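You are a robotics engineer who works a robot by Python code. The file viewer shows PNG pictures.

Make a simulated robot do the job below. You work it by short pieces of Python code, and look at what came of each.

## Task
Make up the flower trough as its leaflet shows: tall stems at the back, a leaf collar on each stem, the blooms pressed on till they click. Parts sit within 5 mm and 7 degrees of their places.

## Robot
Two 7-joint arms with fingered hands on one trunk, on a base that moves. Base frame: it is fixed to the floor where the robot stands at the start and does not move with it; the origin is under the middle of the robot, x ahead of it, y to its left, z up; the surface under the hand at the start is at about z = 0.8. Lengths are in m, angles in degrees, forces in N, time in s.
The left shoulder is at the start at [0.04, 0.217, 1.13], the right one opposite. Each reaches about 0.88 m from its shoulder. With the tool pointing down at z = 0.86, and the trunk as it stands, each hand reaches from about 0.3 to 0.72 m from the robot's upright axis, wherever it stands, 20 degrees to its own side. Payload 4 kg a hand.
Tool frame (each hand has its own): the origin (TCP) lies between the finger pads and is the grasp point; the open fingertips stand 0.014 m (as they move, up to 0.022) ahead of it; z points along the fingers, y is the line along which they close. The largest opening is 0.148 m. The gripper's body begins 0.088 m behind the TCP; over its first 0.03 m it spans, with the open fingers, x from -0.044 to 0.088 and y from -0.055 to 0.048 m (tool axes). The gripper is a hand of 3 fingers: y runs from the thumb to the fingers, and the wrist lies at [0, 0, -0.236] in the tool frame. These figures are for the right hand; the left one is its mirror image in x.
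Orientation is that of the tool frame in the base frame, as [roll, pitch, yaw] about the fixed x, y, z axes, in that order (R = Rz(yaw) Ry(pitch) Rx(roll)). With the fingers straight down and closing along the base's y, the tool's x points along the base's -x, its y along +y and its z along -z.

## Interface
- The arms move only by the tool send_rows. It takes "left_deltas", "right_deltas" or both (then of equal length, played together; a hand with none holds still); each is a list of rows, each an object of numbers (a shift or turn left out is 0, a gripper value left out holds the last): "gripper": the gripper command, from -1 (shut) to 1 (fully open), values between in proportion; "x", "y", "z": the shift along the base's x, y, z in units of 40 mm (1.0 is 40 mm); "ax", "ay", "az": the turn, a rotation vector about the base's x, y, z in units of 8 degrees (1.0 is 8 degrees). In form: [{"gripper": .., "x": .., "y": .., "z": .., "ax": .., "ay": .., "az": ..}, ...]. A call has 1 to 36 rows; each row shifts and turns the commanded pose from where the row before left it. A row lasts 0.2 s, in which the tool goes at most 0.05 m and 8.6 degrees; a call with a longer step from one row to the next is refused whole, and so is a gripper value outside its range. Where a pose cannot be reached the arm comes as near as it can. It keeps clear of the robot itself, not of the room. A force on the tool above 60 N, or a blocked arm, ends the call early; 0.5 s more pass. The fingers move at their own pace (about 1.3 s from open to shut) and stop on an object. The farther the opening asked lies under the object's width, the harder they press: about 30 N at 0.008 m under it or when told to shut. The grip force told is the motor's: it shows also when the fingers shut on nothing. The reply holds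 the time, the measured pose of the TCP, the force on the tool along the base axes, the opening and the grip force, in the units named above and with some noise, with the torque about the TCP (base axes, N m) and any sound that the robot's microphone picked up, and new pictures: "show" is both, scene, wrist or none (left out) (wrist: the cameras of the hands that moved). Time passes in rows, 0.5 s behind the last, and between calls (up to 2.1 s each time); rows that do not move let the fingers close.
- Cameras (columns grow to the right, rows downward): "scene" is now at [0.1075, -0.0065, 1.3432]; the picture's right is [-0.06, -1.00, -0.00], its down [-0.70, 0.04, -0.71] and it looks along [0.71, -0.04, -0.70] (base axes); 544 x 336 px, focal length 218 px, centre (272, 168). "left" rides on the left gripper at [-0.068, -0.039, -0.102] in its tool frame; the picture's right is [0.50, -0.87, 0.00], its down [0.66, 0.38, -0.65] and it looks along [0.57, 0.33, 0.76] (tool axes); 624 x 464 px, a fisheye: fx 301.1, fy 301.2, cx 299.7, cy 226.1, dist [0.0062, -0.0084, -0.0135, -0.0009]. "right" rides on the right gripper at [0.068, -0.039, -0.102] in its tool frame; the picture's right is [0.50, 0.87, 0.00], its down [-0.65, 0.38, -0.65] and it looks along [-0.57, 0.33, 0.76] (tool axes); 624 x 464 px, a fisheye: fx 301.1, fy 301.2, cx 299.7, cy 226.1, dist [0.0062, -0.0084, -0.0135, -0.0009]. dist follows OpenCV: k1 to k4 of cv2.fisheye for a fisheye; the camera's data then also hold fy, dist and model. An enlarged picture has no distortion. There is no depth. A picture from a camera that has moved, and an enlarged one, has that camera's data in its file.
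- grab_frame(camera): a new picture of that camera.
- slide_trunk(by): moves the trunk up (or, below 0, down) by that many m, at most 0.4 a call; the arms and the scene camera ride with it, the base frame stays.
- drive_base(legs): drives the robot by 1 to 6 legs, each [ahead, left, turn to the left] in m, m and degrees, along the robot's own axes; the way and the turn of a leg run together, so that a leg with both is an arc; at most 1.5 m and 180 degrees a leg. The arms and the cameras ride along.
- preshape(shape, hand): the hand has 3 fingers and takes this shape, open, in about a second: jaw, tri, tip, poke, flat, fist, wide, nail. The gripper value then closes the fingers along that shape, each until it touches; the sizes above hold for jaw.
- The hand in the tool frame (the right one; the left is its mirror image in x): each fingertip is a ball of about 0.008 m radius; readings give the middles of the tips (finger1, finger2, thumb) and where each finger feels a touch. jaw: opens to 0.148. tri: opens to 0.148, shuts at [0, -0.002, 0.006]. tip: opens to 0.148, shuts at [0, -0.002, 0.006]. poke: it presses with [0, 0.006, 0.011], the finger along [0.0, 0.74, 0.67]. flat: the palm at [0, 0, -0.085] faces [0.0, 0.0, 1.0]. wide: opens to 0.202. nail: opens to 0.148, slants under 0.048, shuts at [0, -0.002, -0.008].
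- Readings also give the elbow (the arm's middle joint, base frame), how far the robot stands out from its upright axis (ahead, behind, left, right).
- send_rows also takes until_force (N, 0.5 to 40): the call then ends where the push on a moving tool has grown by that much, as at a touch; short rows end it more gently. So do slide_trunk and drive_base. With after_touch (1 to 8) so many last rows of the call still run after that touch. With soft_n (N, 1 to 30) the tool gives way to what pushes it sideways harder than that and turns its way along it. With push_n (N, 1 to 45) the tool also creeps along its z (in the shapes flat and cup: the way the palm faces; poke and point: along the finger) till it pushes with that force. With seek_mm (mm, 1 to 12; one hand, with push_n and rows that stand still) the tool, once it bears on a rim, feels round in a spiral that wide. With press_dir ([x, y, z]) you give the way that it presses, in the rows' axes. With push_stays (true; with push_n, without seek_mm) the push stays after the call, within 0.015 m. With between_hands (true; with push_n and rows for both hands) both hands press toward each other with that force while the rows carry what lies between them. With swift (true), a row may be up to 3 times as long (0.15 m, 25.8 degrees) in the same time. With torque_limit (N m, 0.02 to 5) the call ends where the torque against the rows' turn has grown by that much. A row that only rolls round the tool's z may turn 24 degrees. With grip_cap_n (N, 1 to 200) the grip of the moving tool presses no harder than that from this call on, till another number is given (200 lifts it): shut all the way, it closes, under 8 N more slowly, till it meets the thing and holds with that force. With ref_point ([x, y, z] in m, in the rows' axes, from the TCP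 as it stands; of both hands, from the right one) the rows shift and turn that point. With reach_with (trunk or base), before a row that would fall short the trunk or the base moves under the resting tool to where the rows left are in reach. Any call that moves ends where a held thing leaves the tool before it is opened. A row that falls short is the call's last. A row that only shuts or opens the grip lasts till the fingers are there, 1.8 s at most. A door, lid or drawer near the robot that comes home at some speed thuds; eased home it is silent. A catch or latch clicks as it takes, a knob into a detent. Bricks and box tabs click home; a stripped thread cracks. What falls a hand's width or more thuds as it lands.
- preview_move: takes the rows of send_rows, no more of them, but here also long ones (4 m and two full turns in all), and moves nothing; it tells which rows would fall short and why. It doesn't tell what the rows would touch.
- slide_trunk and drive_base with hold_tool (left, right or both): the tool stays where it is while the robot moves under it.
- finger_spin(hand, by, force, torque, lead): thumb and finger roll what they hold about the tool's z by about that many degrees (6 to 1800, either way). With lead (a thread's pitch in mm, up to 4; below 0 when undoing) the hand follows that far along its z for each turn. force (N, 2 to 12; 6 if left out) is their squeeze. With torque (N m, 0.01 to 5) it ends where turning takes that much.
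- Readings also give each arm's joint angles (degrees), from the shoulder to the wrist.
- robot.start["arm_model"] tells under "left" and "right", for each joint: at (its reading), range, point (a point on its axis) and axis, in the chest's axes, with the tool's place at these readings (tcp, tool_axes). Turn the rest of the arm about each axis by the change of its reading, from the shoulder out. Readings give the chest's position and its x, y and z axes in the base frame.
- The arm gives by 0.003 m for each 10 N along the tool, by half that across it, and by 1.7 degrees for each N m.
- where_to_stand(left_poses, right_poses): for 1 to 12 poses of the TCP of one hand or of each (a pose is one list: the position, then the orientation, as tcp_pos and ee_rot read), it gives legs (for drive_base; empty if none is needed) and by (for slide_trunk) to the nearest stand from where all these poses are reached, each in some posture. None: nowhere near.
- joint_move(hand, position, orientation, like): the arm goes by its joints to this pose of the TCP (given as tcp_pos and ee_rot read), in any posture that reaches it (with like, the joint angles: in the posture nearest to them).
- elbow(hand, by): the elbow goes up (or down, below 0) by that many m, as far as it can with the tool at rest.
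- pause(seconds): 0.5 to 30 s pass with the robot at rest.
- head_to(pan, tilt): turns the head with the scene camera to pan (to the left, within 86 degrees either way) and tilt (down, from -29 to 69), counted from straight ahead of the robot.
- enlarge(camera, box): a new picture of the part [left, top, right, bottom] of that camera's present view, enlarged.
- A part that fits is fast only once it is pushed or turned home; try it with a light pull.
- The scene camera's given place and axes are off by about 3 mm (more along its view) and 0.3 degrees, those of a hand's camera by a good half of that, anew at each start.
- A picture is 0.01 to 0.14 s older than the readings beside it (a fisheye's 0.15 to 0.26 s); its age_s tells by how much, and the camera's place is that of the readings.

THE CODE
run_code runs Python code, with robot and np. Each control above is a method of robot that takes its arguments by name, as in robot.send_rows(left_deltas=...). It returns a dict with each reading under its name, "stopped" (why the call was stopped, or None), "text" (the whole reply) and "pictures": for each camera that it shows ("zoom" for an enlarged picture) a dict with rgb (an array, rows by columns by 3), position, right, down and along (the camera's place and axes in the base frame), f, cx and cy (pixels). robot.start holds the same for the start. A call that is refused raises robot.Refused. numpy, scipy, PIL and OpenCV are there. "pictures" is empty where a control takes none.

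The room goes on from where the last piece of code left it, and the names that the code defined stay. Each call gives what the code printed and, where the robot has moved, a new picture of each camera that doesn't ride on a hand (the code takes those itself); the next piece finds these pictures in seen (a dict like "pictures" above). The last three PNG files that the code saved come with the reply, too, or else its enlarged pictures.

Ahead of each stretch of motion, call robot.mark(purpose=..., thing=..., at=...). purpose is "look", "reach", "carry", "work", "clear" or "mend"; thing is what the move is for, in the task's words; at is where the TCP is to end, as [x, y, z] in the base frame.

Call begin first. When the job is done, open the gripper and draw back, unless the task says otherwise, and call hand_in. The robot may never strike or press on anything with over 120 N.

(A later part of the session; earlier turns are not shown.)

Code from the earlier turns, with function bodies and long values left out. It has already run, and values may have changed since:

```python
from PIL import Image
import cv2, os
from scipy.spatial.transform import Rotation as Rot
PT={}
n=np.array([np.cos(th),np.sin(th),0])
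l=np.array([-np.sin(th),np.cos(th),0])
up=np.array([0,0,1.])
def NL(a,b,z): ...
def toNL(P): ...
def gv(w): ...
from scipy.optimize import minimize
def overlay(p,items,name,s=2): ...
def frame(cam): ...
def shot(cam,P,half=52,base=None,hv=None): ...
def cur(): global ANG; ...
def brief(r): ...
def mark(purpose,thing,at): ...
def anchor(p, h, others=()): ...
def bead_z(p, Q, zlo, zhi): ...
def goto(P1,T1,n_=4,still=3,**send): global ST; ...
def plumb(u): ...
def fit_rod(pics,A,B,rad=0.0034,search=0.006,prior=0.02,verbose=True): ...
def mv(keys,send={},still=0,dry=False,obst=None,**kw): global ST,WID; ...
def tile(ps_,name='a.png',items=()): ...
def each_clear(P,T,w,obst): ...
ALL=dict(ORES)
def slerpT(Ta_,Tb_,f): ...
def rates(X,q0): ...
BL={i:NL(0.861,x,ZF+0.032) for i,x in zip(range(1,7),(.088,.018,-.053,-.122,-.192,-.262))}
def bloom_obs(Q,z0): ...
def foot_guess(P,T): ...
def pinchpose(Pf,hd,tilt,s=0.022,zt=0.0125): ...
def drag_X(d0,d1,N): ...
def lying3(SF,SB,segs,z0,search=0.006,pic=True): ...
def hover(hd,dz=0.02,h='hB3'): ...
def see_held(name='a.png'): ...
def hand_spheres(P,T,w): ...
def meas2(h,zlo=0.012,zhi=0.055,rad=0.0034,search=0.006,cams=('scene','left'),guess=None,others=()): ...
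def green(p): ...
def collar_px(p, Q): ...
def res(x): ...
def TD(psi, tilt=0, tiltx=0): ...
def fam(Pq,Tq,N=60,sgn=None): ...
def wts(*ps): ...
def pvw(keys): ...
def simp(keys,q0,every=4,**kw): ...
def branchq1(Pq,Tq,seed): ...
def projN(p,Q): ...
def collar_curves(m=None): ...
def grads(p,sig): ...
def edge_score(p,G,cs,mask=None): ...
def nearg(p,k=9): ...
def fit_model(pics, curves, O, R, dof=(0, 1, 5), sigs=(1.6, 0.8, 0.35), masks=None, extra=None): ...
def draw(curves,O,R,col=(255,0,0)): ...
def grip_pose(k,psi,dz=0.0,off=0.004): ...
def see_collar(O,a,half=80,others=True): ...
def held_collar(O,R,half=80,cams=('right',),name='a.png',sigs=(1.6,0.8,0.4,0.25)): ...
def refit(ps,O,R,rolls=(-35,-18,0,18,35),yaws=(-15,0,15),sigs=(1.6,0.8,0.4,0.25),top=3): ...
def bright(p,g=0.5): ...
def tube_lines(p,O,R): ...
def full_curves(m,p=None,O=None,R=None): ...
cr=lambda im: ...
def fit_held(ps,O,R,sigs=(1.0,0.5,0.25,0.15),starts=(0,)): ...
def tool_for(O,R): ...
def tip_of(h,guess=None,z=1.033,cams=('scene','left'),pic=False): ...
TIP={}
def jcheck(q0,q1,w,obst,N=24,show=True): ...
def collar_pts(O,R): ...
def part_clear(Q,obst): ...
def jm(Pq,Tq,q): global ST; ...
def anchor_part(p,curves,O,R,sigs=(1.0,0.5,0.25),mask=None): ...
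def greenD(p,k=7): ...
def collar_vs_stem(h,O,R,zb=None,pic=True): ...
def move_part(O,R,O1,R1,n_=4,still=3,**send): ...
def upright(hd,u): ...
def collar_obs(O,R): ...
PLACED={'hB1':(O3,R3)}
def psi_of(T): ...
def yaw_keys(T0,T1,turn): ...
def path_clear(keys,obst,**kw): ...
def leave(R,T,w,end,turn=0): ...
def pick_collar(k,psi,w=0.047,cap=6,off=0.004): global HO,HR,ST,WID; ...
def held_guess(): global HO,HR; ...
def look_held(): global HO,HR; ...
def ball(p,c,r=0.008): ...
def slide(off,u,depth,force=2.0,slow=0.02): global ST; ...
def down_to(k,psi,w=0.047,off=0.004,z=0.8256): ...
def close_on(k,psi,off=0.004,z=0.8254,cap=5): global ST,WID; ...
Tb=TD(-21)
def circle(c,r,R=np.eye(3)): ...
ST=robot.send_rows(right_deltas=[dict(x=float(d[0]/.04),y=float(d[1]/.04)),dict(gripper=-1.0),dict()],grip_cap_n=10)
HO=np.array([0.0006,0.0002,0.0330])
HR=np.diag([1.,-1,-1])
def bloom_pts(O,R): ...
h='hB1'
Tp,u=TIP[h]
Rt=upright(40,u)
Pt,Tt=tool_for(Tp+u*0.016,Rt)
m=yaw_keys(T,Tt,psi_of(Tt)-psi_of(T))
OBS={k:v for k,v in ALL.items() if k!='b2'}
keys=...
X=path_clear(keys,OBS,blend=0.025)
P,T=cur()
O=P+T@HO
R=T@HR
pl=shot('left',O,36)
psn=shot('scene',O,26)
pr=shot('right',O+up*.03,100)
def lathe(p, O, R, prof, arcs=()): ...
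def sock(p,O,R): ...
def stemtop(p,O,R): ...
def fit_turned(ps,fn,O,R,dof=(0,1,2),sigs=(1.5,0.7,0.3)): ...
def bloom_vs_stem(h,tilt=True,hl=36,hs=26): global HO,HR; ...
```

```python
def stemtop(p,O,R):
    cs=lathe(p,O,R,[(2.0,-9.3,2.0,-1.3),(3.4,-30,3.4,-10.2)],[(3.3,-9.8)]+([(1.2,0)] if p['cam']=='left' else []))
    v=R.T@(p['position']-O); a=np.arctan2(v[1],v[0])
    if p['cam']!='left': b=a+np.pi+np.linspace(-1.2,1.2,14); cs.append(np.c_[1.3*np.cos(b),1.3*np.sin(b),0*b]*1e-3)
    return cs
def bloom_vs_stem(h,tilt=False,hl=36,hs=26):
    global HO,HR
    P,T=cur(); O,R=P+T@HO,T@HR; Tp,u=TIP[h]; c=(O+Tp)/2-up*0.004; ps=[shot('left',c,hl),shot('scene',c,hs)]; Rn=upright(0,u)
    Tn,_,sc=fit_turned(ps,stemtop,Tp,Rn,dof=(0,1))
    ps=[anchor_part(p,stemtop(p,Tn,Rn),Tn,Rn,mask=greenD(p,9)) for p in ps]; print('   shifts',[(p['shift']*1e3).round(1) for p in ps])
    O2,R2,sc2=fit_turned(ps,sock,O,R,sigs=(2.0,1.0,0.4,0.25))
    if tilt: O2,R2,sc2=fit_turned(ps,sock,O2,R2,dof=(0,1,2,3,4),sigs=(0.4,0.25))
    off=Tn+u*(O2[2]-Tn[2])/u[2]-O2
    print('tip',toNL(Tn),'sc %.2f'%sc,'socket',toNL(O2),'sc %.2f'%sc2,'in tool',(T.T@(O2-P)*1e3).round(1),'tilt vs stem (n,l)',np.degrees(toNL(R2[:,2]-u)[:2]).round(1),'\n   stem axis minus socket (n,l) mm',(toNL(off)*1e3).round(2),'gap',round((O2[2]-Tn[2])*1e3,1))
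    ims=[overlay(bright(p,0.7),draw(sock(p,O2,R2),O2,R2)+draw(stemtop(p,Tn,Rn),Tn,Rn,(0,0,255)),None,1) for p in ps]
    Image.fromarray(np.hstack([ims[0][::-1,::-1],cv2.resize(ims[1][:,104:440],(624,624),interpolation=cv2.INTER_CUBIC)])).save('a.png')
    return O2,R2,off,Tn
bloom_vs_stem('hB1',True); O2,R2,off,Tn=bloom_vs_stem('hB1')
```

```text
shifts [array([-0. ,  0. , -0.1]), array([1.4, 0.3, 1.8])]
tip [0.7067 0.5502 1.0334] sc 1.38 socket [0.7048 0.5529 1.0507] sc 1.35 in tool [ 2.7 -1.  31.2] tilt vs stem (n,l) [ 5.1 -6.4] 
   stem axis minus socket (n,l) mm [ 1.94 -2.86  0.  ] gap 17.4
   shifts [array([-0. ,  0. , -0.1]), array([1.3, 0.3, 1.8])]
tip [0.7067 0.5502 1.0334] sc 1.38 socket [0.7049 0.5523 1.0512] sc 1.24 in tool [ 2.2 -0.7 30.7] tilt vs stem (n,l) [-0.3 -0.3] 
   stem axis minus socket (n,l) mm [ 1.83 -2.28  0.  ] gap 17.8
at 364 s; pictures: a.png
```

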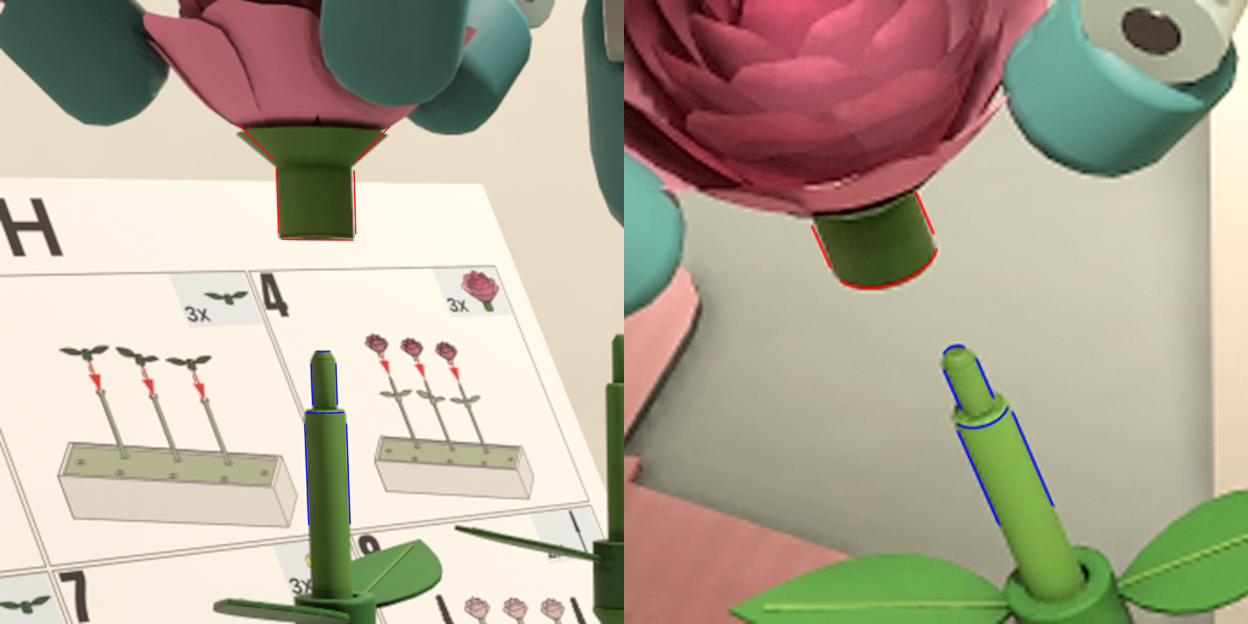

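```python
Tp,u=TIP['hB1']; ub=u+n*np.radians(2.8)-l*np.radians(4.0); ub/=np.linalg.norm(ub)
O2=O2+l*0.0003; off=off-l*0.0003; R2=upright(40,ub); P,T=cur(); HO=T.T@(O2-P); HR=T.T@R2; TIP['hB1']=(Tn,u)
move_part(O2,R2,O2+off-u*0.0145,upright(40,u))
bloom_vs_stem('hB1',True); O2,R2,off,Tn=bloom_vs_stem('hB1')
```

```text
at [0.7039 0.5483 1.0683] err mm [-1.  -0.7  0.9] deg [-0.26  0.19  0.03]
t 365.2 stop None F [-0.3, 0.7, -0.9] M [0.0, 0.0, 0.04] w 0.0474 grip 10.3 q [ 103    4 -104   50  141 -111  146] el [0.61 0.29 1.31]
    right_mean force: [-0.05, -0.04, 0.16]
    right_fingertips: [[0.027, 0.0151, 0.0052], [-0.0254, 0.0152, 0.0056], [0.0005, -0.031, 0.0051]]
    right_touch: [[0.0235, 0.0121, 0.0049], [-0.0193, 0.0129, 0.0056], [0.0004, -0.0254, 0.0039]]
   shifts [array([-0. ,  0. , -0.2]), array([1. , 0.2, 1.3])]
tip [0.7067 0.5503 1.0334] sc 1.46 socket [0.7069 0.5498 1.0357] sc 1.26 in tool [ 3.7 -0.5 32.6] tilt vs stem (n,l) [ 3.9 -5. ] 
   stem axis minus socket (n,l) mm [-0.19  0.46  0.  ] gap 2.3
   shifts [array([-0. ,  0. , -0.2]), array([1. , 0.2, 1.3])]
tip [0.7067 0.5503 1.0334] sc 1.45 socket [0.7068 0.5492 1.0362] sc 1.18 in tool [ 3.2 -0.3 32.1] tilt vs stem (n,l) [0.1 0.3] 
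   stem axis minus socket (n,l) mm [-0.13  0.98  0.  ] gap 2.8
at 365 s; pictures: scene, a.png
```

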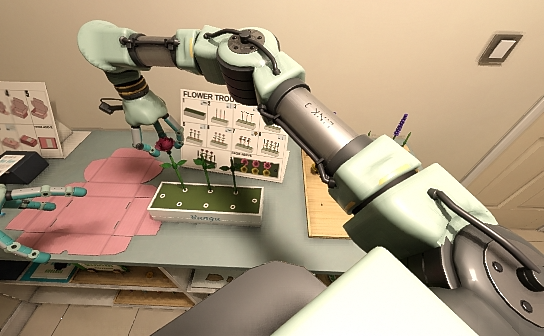

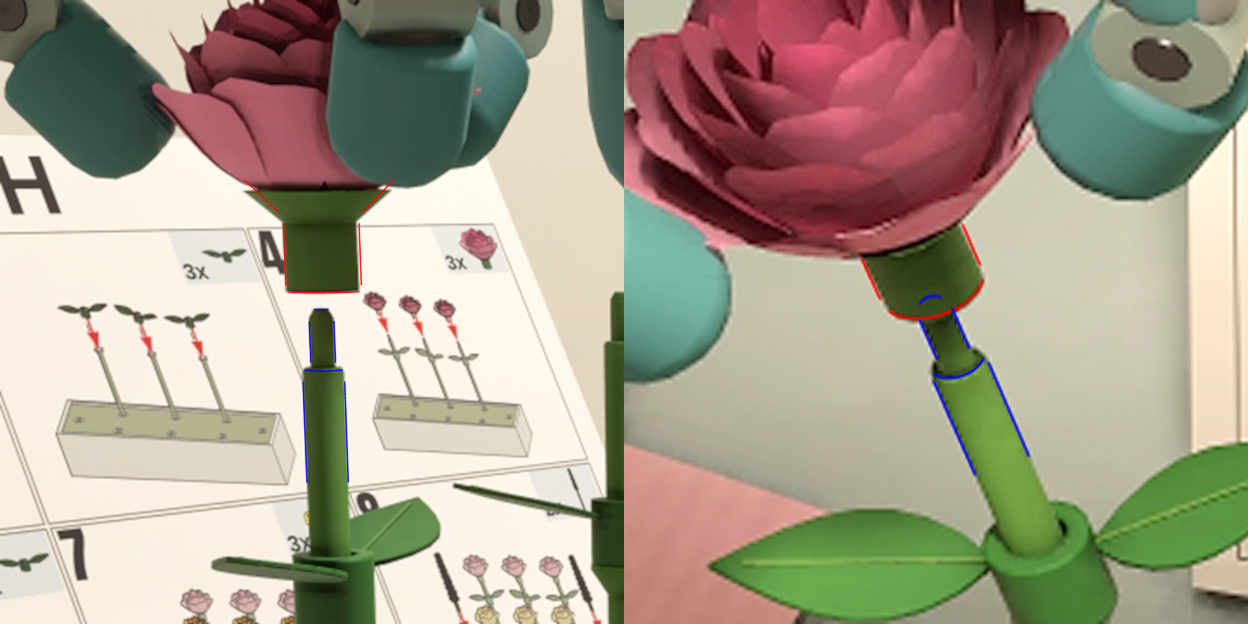

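```python
mark('work','pink bloom',cur()[0]-up*0.0125)
def press(off,u,depth,force,step=0.0015,**kw):
    global ST
    rows=[dict(x=float(off[0]/.04),y=float(off[1]/.04),z=-0.0005/.04)]; z=0.0005
    while z<depth-1e-6:
        s=min(step,depth-z); d=-u*s/.04; rows.append(dict(x=float(d[0]),y=float(d[1]),z=float(d[2]))); z+=s
    P0,_=cur(); ST=robot.send_rows(right_deltas=rows,until_force=force,**kw); P1,_=cur(); print('moved mm',(toNL(P1-P0)*1e3).round(2),'z',round(P1[2],4)); brief(ST)
P,T=cur(); HO=T.T@(O2-P); HR=T.T@R2
press(l*0.0006-n*0.0001,u,0.014,4.0)
c=TIP['hB1'][0]-up*0.005; tile([bright(shot('left',c,36),0.7),bright(shot('scene',c,26),0.7)])
```

```text
moved mm [  0.92   0.06 -12.1 ] z 1.0562
t 367.8 stop None F [-0.7, -0.5, 2.3] M [-0.03, 0.0, -0.05] w 0.0474 grip 10.0 q [ 102    4 -104   51  139 -109  145] el [0.61 0.29 1.3 ]
    right_fingertips: [[0.027, 0.0151, 0.0052], [-0.0258, 0.0137, 0.0068], [0.0005, -0.031, 0.0051]]
    right_touch: [[0.0225, 0.0123, 0.0054], [-0.021, 0.0126, 0.0054], [-0.0002, -0.0268, 0.0028]]
    heard: snap
at 368 s; pictures: scene, a.png
```

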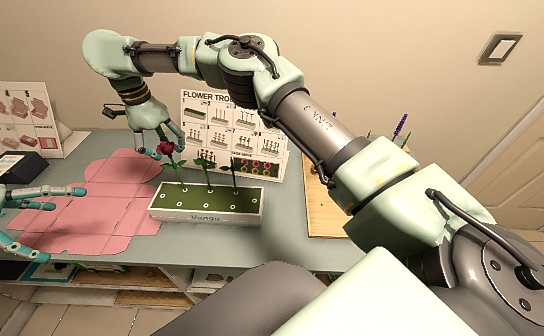

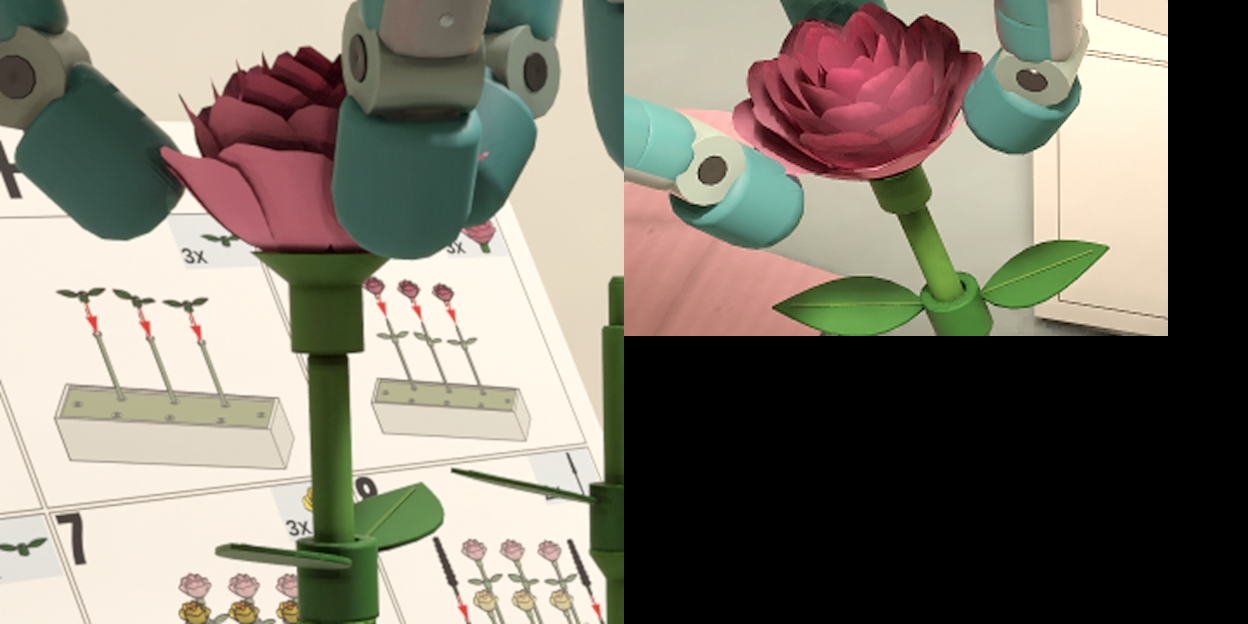

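```python
def bead(h):
    Q=TIP[h][0]-TIP[h][1]*0.056; p=shot('left',Q+up*0.012,40); return p
p_before=bead('hB1')
press(np.zeros(3),u,0.004,5.0,step=0.001); p_mid=bead('hB1')
def pull(u,d=0.006,force=None):
    global ST
    P0,_=cur(); ST=robot.send_rows(right_deltas=[dict(x=float(u[0]*d/3/.04),y=float(u[1]*d/3/.04),z=float(u[2]*d/3/.04))]*3+[{}]); P1,_=cur(); print('pulled mm',(toNL(P1-P0)*1e3).round(2)); brief(ST)
ST0=ST
P0,_=cur(); ST=robot.send_rows(right_deltas=[dict(z=0.002/.04)]*3,until_force=9.0); P1,_=cur(); print('pulled mm',(toNL(P1-P0)*1e3).round(2)); brief(ST)
p_after=bead('hB1'); Image.fromarray(np.hstack([np.asarray(bright(p,0.7)['rgb'])[::-1,::-1][:,120:520] for p in (p_before,p_mid,p_after)])).save('a.png')
```

```text
moved mm [ 0.71  0.39 -1.52] z 1.0547
t 369.1 stop None F [0.2, -0.5, 7.1] M [-0.09, -0.03, -0.03] w 0.0473 grip 10.3 q [ 102    4 -104   51  139 -109  145] el [0.61 0.29 1.3 ]
    right_fingertips: [[0.0263, 0.0143, 0.004], [-0.0262, 0.0152, 0.0056], [0.0005, -0.031, 0.0051]]
    right_touch: [[0.0225, 0.0108, 0.004], [-0.0207, 0.0127, 0.0056], [-0.0017, -0.026, 0.0002]]
pulled mm [-2.25  0.07  2.88]
t 370.7 stop None F [0.2, -0.7, -0.3] M [-0.05, -0.15, 0.03] w 0.0468 grip 10.2 q [ 102    4 -104   52  139 -110  146] el [0.62 0.28 1.3 ]
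    right_fingertips: [[0.026, 0.0151, 0.0053], [-0.0262, 0.0152, 0.0056], [-0.0003, -0.0296, 0.0056]]
    right_touch: [[0.0233, 0.0112, 0.0041], [-0.0202, 0.013, 0.0048], [-0.0013, -0.0263, 0.0022]]
at 371 s; pictures: scene, a.png
```

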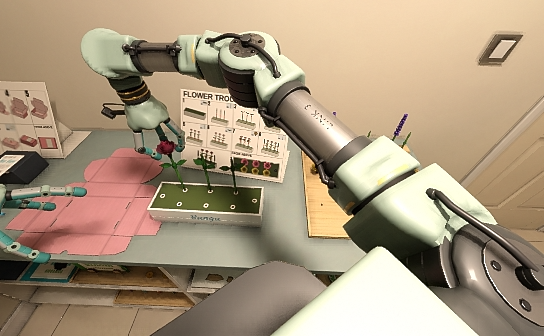

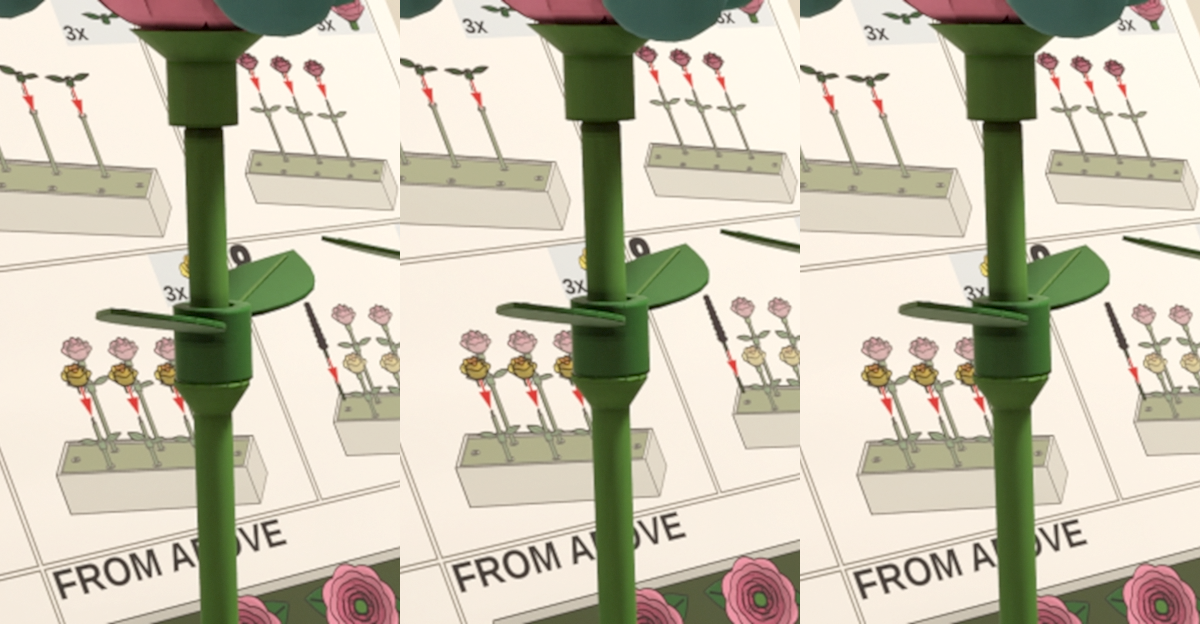

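```python
Lf=frame('left'); box_c=TIP['hB1'][0]-TIP['hB1'][1]*0.044
def side(h,Lf_,half=40): return shot('left',TIP[h][0]-TIP[h][1]*0.044,half,Lf_)
pA=side('hB1',Lf)
P0,_=cur(); ST=robot.send_rows(right_deltas=[dict(z=0.002/.04)]*2+[{}],until_force=4.0); P1,_=cur(); print('pulled mm',(toNL(P1-P0)*1e3).round(2)); brief(ST)
pB=side('hB1',Lf); Image.fromarray(np.hstack([np.asarray(bright(p,0.7)['rgb'])[::-1,::-1][:,120:520] for p in (pA,pB)])).save('a.png')
```

```text
pulled mm [ 0.72 -0.77  4.88]
t 371.5 stop None F [0.8, 0.0, -0.5] M [-0.06, -0.1, -0.01] w 0.0469 grip 10.0 q [ 102    4 -104   51  140 -110  146] el [0.62 0.29 1.3 ]
    right_fingertips: [[0.026, 0.0151, 0.0053], [-0.0262, 0.0152, 0.0056], [0.0004, -0.0299, 0.0057]]
    right_touch: [[0.0228, 0.0116, 0.0035], [-0.0208, 0.0131, 0.0049], [-0.0015, -0.0264, 0.0021]]
at 371 s; pictures: scene, a.png
```

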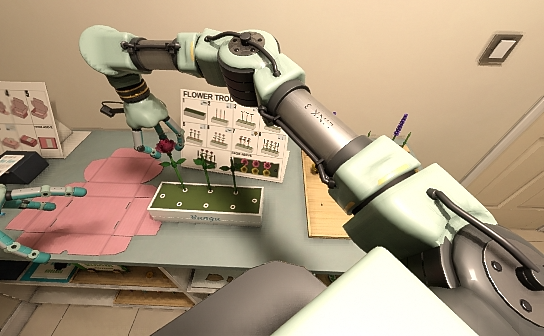

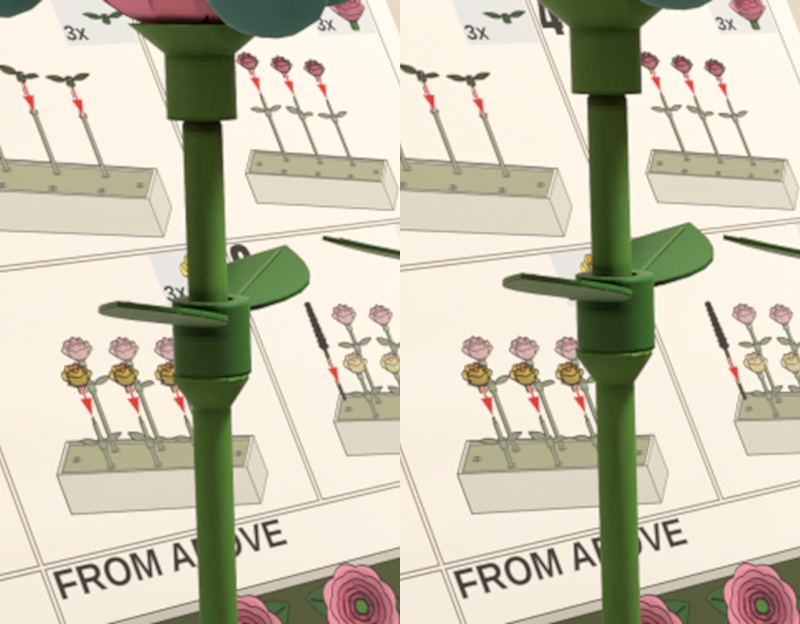

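```python
ST=robot.send_rows(right_deltas=[dict(z=-0.002/.04)]*4,until_force=2.0); brief(ST); P,T=cur(); print(toNL(P))
mark('clear','pink bloom',P+up*0.05)
ST=robot.send_rows(right_deltas=[dict(gripper=gv(0.062)),dict()]); WID=0.062; brief(ST)
def check_collar(h,cams=('scene',)):
    O,R=PLACED[h]; ps=[shot(c,O+up*0.01,26 if c=='scene' else 60) for c in cams]
    O2,R2,sc=fit_model(ps,collar_curves(),O,R,dof=(0,1,5),masks=[greenD(p) for p in ps],sigs=(2,1,.5,.3)); print(h,'collar',toNL(O2),'heading',round(np.degrees(np.arctan2(R2[1,0],R2[0,0]))%180,1),'sc',round(sc,2))
    return ps[0],O2,R2
p,O_,R_=check_collar('hB1'); tile([shot('left',TIP['hB1'][0]-up*0.02,60),p],items=draw(collar_curves(),O_,R_))
ALL['pB1']=bloom_obs(TIP['hB1'][0],TIP['hB1'][0][2]-0.0095)
P,T=cur(); Pb=np.r_[BL[4][:2],0.895]
keys=[(P+up*0.045,T,0.062),(NL(.70,.42,1.115),slerpT(T,Tb,.1),0.06),(NL(.73,.15,1.06),slerpT(T,Tb,.5),0.06),(NL(.83,-.08,.97),Tb,0.06),(Pb+up*0.02,Tb,0.06),(Pb,Tb,0.06)]
X=path_clear(keys,ALL,blend=0.02,vmax=0.045); simp([(P,T,.058)]+keys,ST['right_joint angles'],blend=0.02,vmax=0.045)
```

```text
t 373.3 stop stopped in row 4 (right hand): the force on the tool changed by as much as was asked; the commanded pose now lies on the row's line, as far along as the tool got F [0.7, 0.2, 1.6] M [-0.13, -0.06, -0.01] w 0.0479 grip 10.1 q [ 102    5 -104   52  139 -109  146] el [0.62 0.29 1.3 ]
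    right_fingertips: [[0.0267, 0.0166, 0.0049], [-0.0252, 0.0162, 0.0051], [-0.0002, -0.0295, 0.0046]]
    right_touch: [[0.0223, 0.0126, 0.0034], [-0.0209, 0.0135, 0.0055], [-0.0011, -0.0248, 0.002]]
    stopped in row 4 (right hand): the force on the tool changed by as much as was asked; the commanded pose now lies on the row's line, as far along as the tool got
[0.7024 0.5478 1.0536]
t 374.6 stop None F [-0.4, -0.1, -0.8] M [-0.01, -0.01, 0.01] w 0.0632 grip 0.1 q [ 102    4 -104   52  139 -109  146] el [0.62 0.29 1.3 ]
    right_mean force: [0.1, -0.23, 0.32]
    right_fingertips: [[0.0328, 0.0186, 0.0056], [-0.0332, 0.0189, 0.0064], [0.0012, -0.0385, 0.0042]]
hB1 collar [0.7041 0.5468 0.9793] heading 90.5 sc 1.2
20 rows {'B1': (24.5, 0), 'B2': (35.6, 0), 'b3': (34.8, 20), 'b4': (33.3, 20), 'b5': (35.6, 20), 'pB1': (-0.0, 0)}
   0 [0.7  0.55 1.05] [ 101    4 -104   50  139 -109  145] el [0.62 0.29 1.29]
   4 [0.7  0.45 1.11] [ 110   21 -104   76  143 -111  152] el [0.66 0.19 1.35]
   8 [0.72 0.28 1.09] [ 112   50 -104  105  138 -111  146] el [0.68 0.01 1.32]
   12 [0.75 0.11 1.04] [ 108   76 -102  111  132 -115  121] el [ 0.62 -0.14  1.26]
   16 [ 0.81 -0.04  0.98] [  99   88 -102   90  123 -105   73] el [ 0.58 -0.19  1.23]
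   20 [ 0.86 -0.12  0.9 ] [  87   82 -109   64  124  -83   40] el [ 0.6  -0.17  1.22]
   rates [ 4.  9.  3. 15.  3.  8. 13.] err 0.0002
at 375 s; pictures: scene, a.png
```

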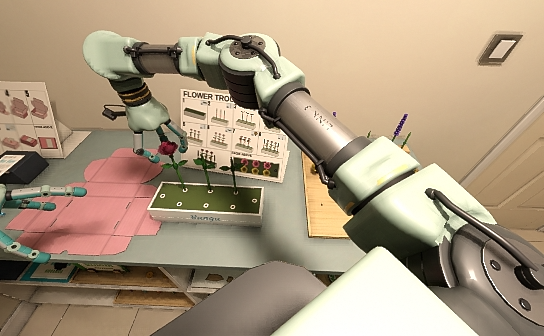

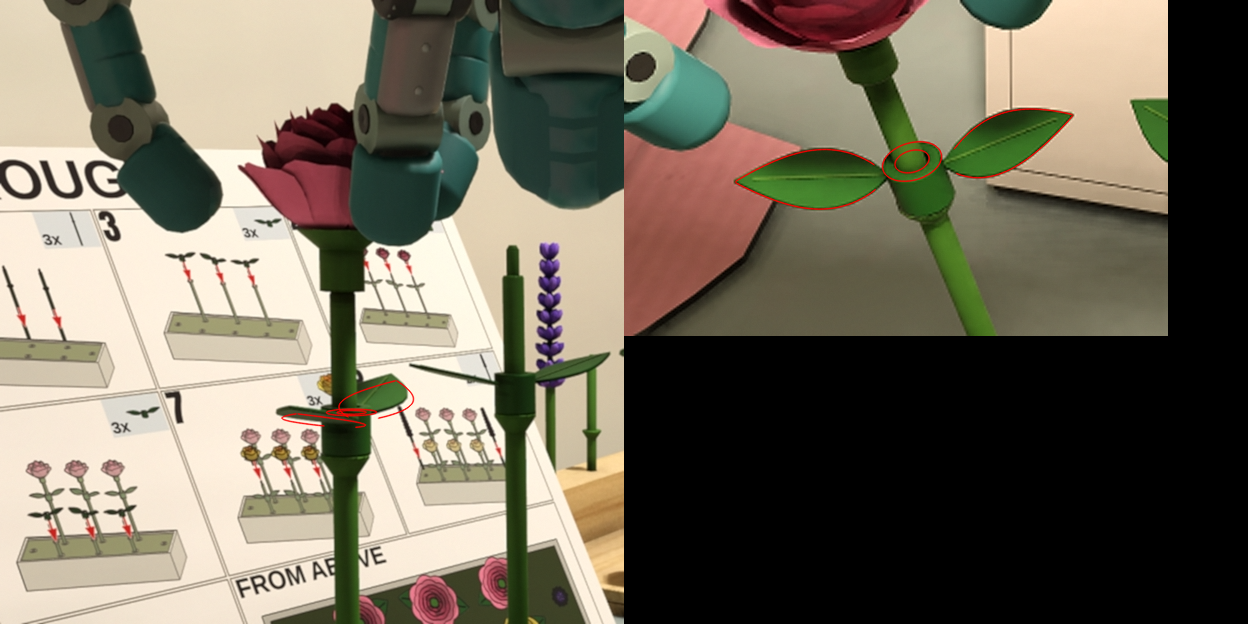

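```python
def lean_of(h,z1=0.97,pic=True,cams=('scene','left')):
    H=PT[h]; ps=[]
    for cam in cams:
        p=shot(cam,np.r_[H[:2],(z1+H[2])/2],44 if cam=='scene' else 56); a_=anchor(p,h,[k for k in PT if k[0]=='h' and k!=h]); ps.append(a_ or p)
    A,B=fit_rod(ps,H+up*0.006,np.r_[H[:2],z1],search=0.006,verbose=False); u=(B-A)/np.linalg.norm(B-A); X0=A+u*(H[2]-A[2])/u[2]
    print(h,'lean (n,l) deg',np.degrees(toNL(u)[:2]).round(2),'offset at hole',(toNL(X0-H)*1e3).round(1))
    if pic: tile(ps,items=[([A,B],(255,0,0)),([H,H+up*.2],(0,0,255))])
    return X0,u
for h in ('hB3','hB2','hB1'): X0,u_=lean_of(h)
Sf=frame('scene')
p=shot('scene',NL(.89,.42,.94),70,Sf); Image.fromarray(cv2.resize(np.asarray(p['rgb']),None,fx=2,fy=2,interpolation=cv2.INTER_CUBIC)).save('b.png')
```

```text
hB3 lean (n,l) deg [-0.24 -1.75] offset at hole [-0.5 -0.5  0. ]
hB2 lean (n,l) deg [ 1.7  -2.13] offset at hole [ 0.4 -0.4  0. ]
hB1 lean (n,l) deg [-0.45 -1.66] offset at hole [-0.5 -0.5  0. ]
at 375 s; pictures: a.png, b.png
```

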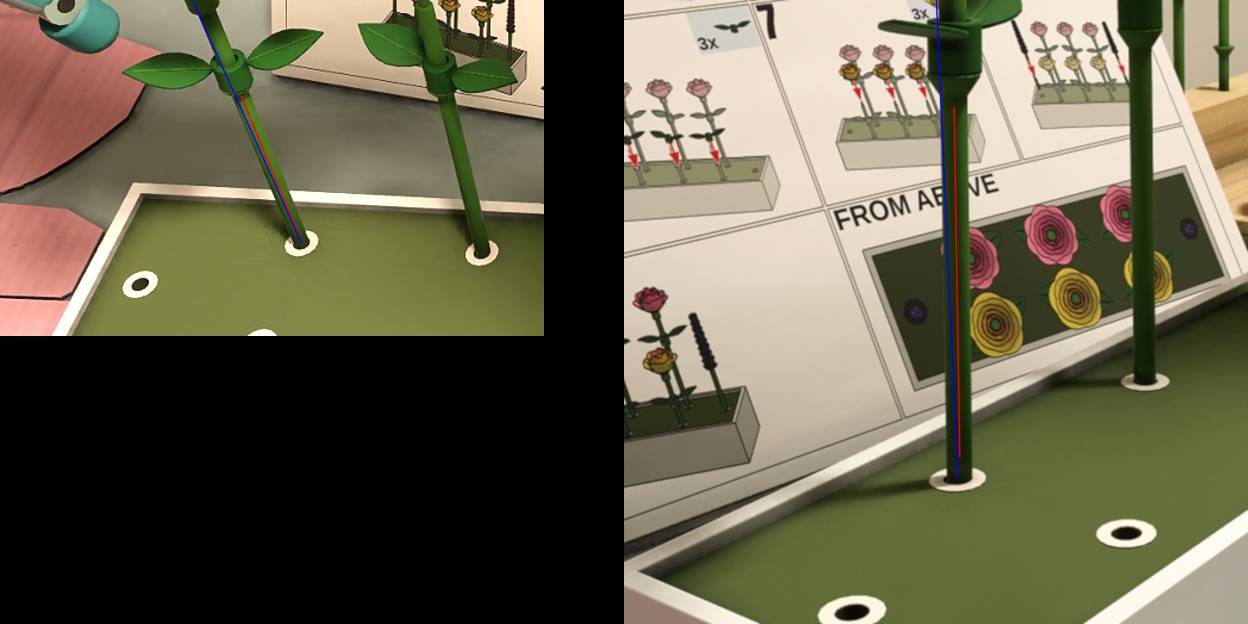

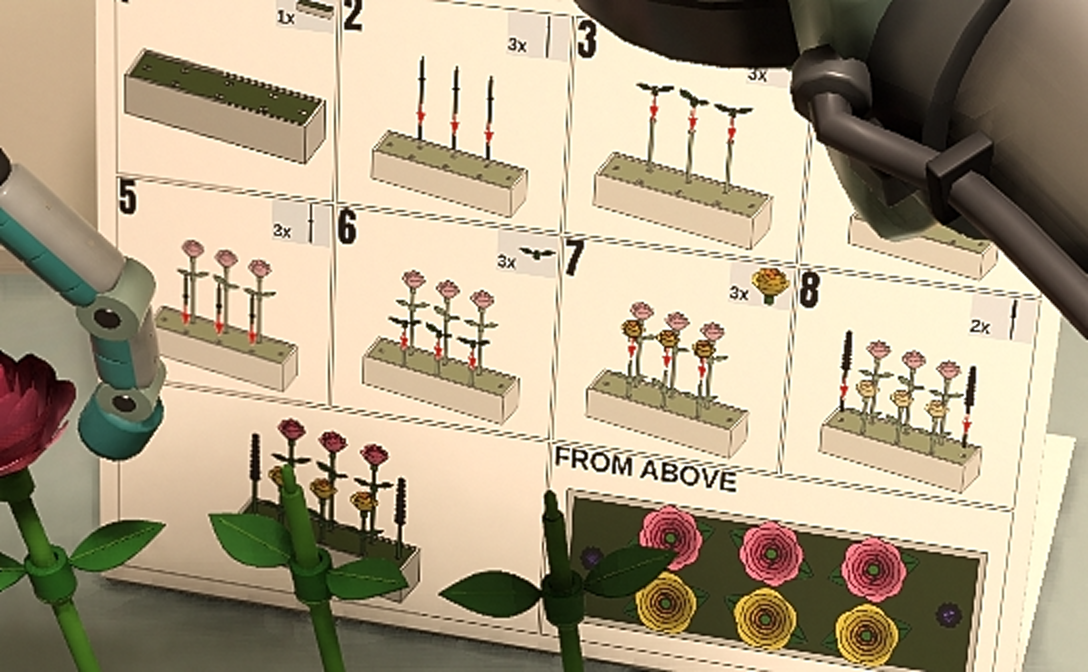

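```python
P,T=cur(); H=PT['hB1']; cb=X0+u_*(1.05-H[2]); print('bloom centre in tool',(T.T@(cb-P)*1e3).round(1))
goal=H+(up-l*0.003)*(1.05-H[2]); mark('work','tall stem',P+(goal-cb))
ST=robot.send_rows(right_deltas=[dict(gripper=-1.0)],grip_cap_n=8); brief(ST)
X0,u_=lean_of('hB1',pic=False); cb=X0+u_*(1.05-H[2]); d=goal-cb; d[2]=0; print((toNL(d)*1e3).round(1))
P,T=cur(); D=plumb(u_+l*0.003); goto(P+d,D@T,n_=3,still=2)
X0,u_=lean_of('hB1')
```

```text
bloom centre in tool [-1.1  2.8  3.5]
t 376.1 stop None F [-0.6, -0.5, 0.4] M [0.02, -0.02, 0.01] w 0.0397 grip 8.1 q [ 102    4 -104   52  139 -109  146] el [0.62 0.29 1.3 ]
    right_mean force: [0.1, 0.1, 0.05]
    right_fingertips: [[0.0183, 0.0102, 0.0025], [-0.0163, 0.009, 0.0021], [-0.0004, -0.0245, 0.0038]]
hB1 lean (n,l) deg [-0.77 -0.14] offset at hole [ 0.1 -0.3  0. ]
[2.4 0.2 0. ]
at [0.7067 0.5489 1.0538] err mm [ 2.2 -0.2  0.6] deg [-0.35 -0.39  0.06]
t 378.2 stop None F [0.7, 0.2, 1.1] M [-0.05, -0.08, 0.01] w 0.0189 grip 8.6 q [ 102    4 -104   50  139 -110  145] el [0.62 0.29 1.3 ]
    right_mean force: [0.56, -0.08, 0.19]
    right_fingertips: [[0.0106, 0.0064, 0.0037], [-0.009, 0.0049, 0.0036], [0.0, -0.0151, 0.0044]]
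    right_touch: [[0.0054, 0.0023, 0.0044], [-0.0212, 0.0121, -0.0173], [-0.0004, -0.0225, -0.0194]]
hB1 lean (n,l) deg [ 0.1  -0.15] offset at hole [-0.5 -0.5  0. ]
at 378 s; pictures: scene, a.png
```

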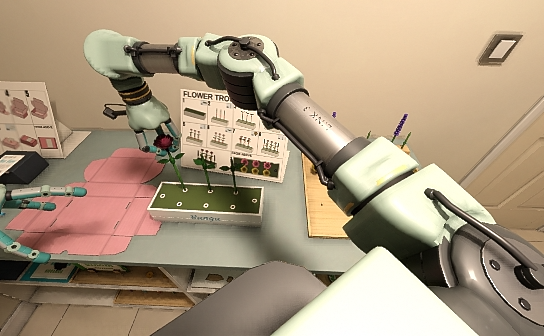

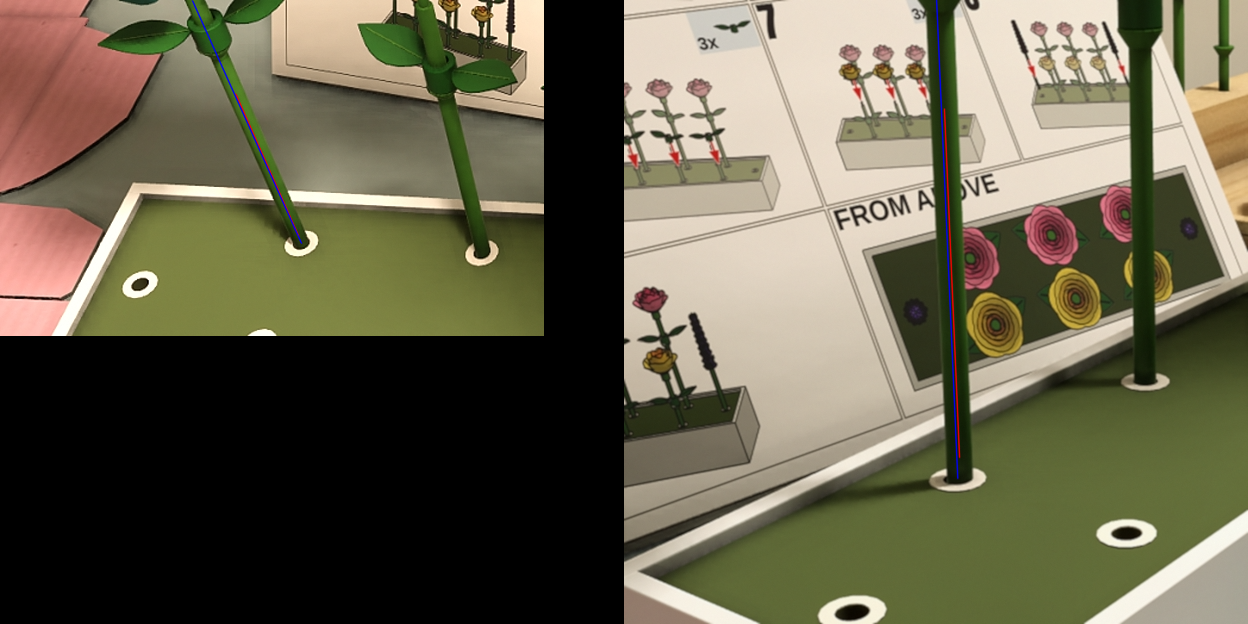

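```python
P,T=cur(); mark('mend','tall stem',P-up*0.016)
pl=shot('left',TIP['hB1'][0],60); print(bead_z(pl,PT['hB1'],.97,1.0))
ST=robot.send_rows(right_deltas=[dict(z=-0.003/.04)]*4+[dict(z=-0.002/.04)]*5,until_force=2.0); brief(ST); P,T=cur(); print(toNL(P))
X0,u_=lean_of('hB1',pic=False); p,O_,R_=check_collar('hB1')
tile([pl,shot('left',TIP['hB1'][0],60),p],items=draw(collar_curves(),O_,R_))
```

```text
(np.float64(0.9998499999999966), np.float32(12.005122))
t 380.5 stop None F [0.1, -0.3, 0.2] M [-0.03, -0.11, 0.0] w 0.0189 grip 7.8 q [ 100    4 -104   51  137 -108  144] el [0.62 0.29 1.28]
    right_fingertips: [[0.0103, 0.0058, 0.003], [-0.009, 0.0049, 0.0036], [0.0, -0.0151, 0.0044]]
    right_touch: [[0.0059, 0.0021, 0.0039], [-0.0207, 0.0117, -0.0175], [-0.0004, -0.0223, -0.0193]]
[0.706  0.5492 1.0323]
hB1 lean (n,l) deg [ 0.27 -0.07] offset at hole [-0.5 -0.3  0. ]
hB1 collar [0.7058 0.5505 0.9794] heading 102.9 sc 1.3
at 380 s; pictures: scene, a.png
```

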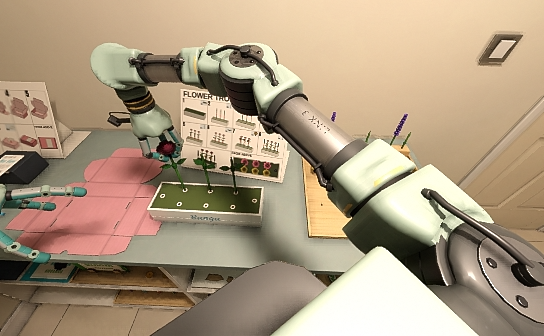

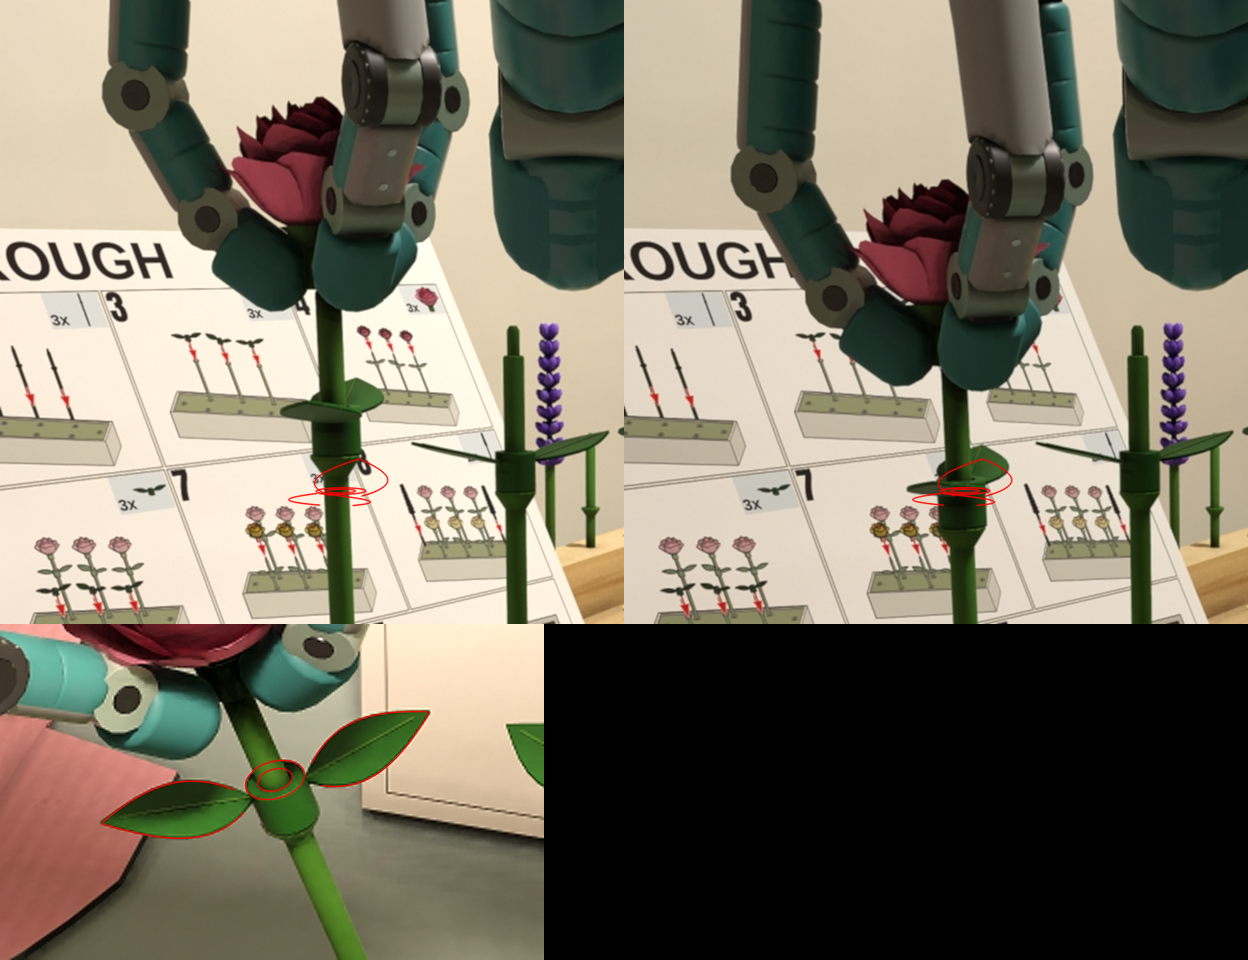

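```python
P,T=cur(); mark('mend','leaf collar',P)
ST=robot.send_rows(right_deltas=[dict(az=-15/8*k,z=-0.0003/.04) for k in (0.15,0.35,0.35,0.15)]+[{},{}]); brief(ST)
X0,u_=lean_of('hB1',pic=False); p,O_,R_=check_collar('hB1'); print(toNL(cur()[0]))
```

```text
t 382.3 stop None F [1.0, -0.3, 1.4] M [-0.08, -0.09, 0.01] w 0.0188 grip 8.3 q [ 100    3 -107   49  140 -107  157] el [0.61 0.3  1.29]
    right_mean force: [0.19, -0.49, 0.75]
    right_fingertips: [[0.0103, 0.0049, 0.0042], [-0.009, 0.0049, 0.0036], [0.0, -0.0151, 0.0044]]
    right_touch: [[0.006, 0.0008, 0.0041], [-0.0205, 0.0121, -0.0168], [0.0003, -0.0231, -0.0191]]
hB1 lean (n,l) deg [ 0.39 -0.21] offset at hole [-0.4 -0.4  0. ]
hB1 collar [0.7056 0.5499 0.9794] heading 88.2 sc 1.29
[0.7067 0.5481 1.0323]
at 382 s; pictures: scene, 1737_zoom.png, 1739_zoom.png, 1741_zoom.png
```

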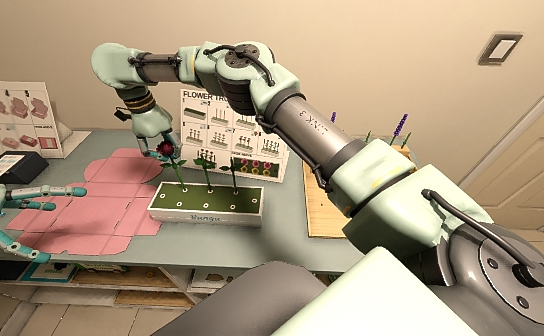

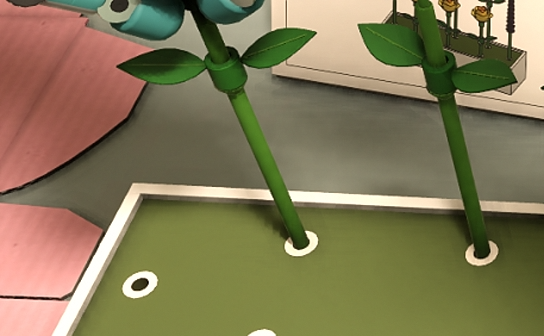

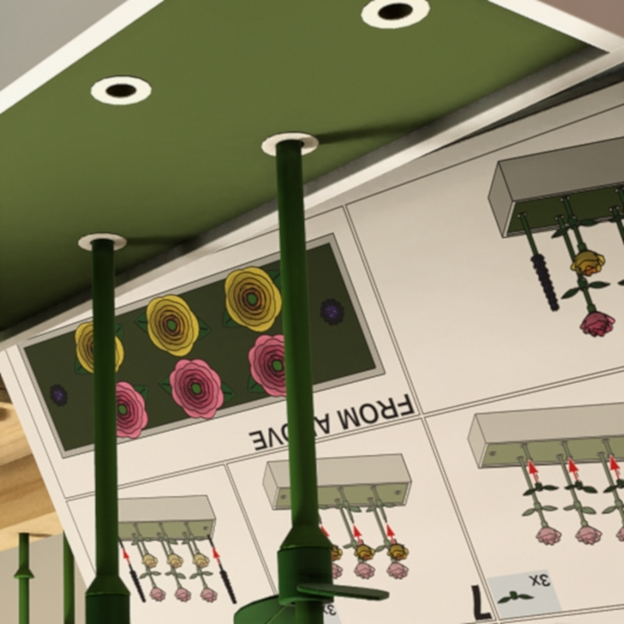

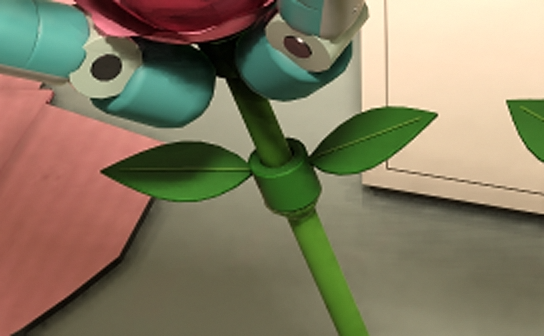

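```python
P,T=cur(); mark('clear','pink bloom',P+up*0.07); print(each_clear(P,T,0.068,{k:ALL[k] for k in ('B2','cB2','cB1')}))
ST=robot.send_rows(right_deltas=[dict(gripper=gv(0.03)),dict(gripper=gv(0.068)),{}]); WID=0.068; brief(ST)
X0,u_=lean_of('hB1',pic=False); p,O_,R_=check_collar('hB1'); tile([shot('left',TIP['hB1'][0],60),p],items=draw(collar_curves(),O_,R_))
```

```text
{'B2': 24.7, 'cB2': 30.0, 'cB1': 21.2}
t 384.3 stop None F [1.1, 0.2, 0.7] M [0.02, 0.01, -0.03] w 0.0676 grip 0.0 q [ 100    4 -107   49  140 -107  157] el [0.62 0.29 1.29]
    right_mean force: [-0.04, 0.02, 0.37]
    right_fingertips: [[0.0367, 0.0212, 0.0061], [-0.0359, 0.0208, 0.0065], [0.0002, -0.0427, 0.0054]]
hB1 lean (n,l) deg [ 0.12 -0.35] offset at hole [-0.5 -0.4  0. ]
hB1 collar [0.7049 0.5495 0.9794] heading 88.1 sc 1.12
at 384 s; pictures: scene, a.png
```

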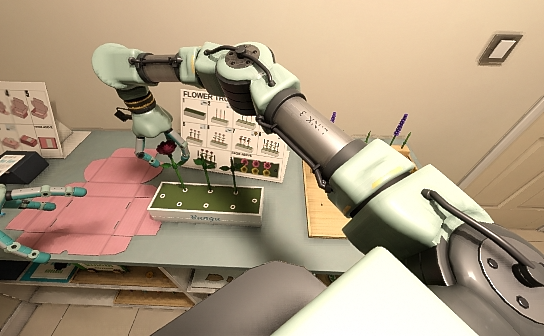

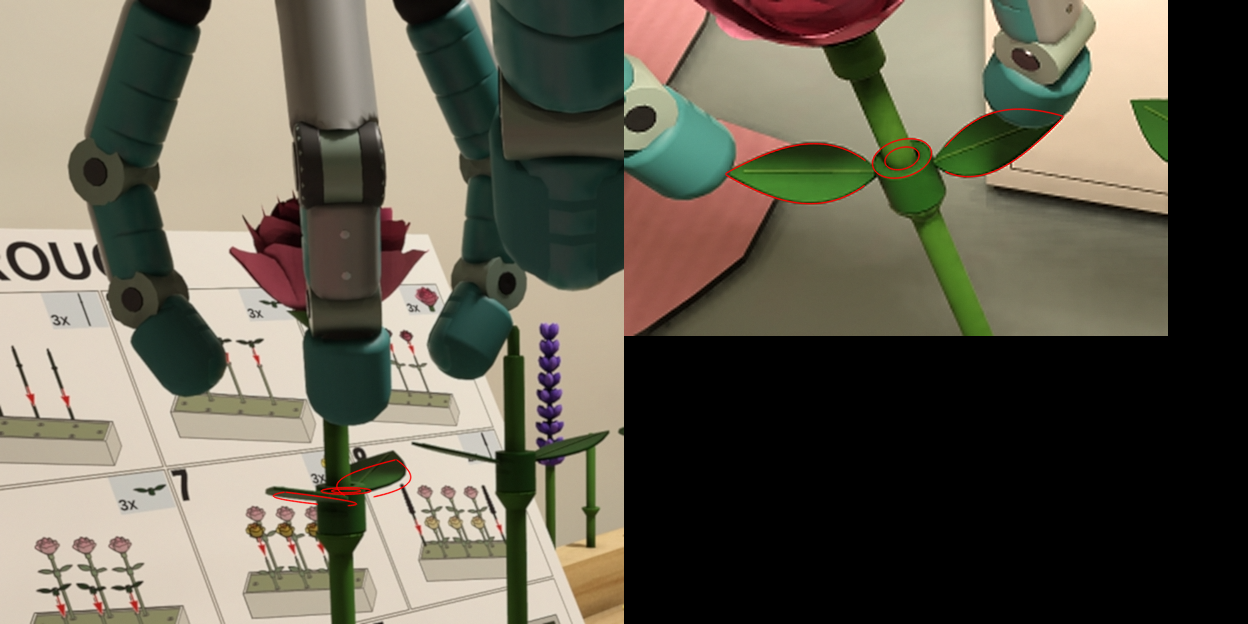

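```python
ALL['pB1']=bloom_obs(X0+u_*(1.05-X0[2]),1.024); PLACED['hB1']=(O_,R_)
P,T=cur(); Pb=np.r_[BL[4][:2],0.885]
keys=[(P+up*0.075,T,0.068),(NL(.70,.42,1.12),slerpT(T,Tb,.15),0.064),(NL(.73,.15,1.06),slerpT(T,Tb,.55),0.06),(NL(.83,-.08,.97),Tb,0.06),(Pb+up*0.03,Tb,0.06),(Pb,Tb,0.06)]
X=path_clear(keys,ALL,blend=0.02,vmax=0.04); Q,rt,e=rates(X,ST['right_joint angles']); print(Q[-1].round(),rt.round(),e,Q[:,6].max())
print([each_clear(x[0],x[1],x[2],{'p':ALL['pB1']})['p'] for x in X[:6]])
```

```text
24 rows {'B1': (27.1, 0), 'B2': (24.6, 0), 'b3': (26.3, 24), 'b4': (24.7, 24), 'cB1': (19.5, 0), 'cB2': (28.6, 0), 'b5': (27.2, 24), 'pB1': (5.3, 2)}
[  85.   82. -109.   63.  124.  -81.   39.] [ 4.  8.  2. 15.  4.  7. 12.] 0.0001635292075245923 162.45355379175027
[12.5, 9.5, 5.3, 26.4, 33.0, 55.8]
at 384 s; pictures: none, as the robot has not moved
```

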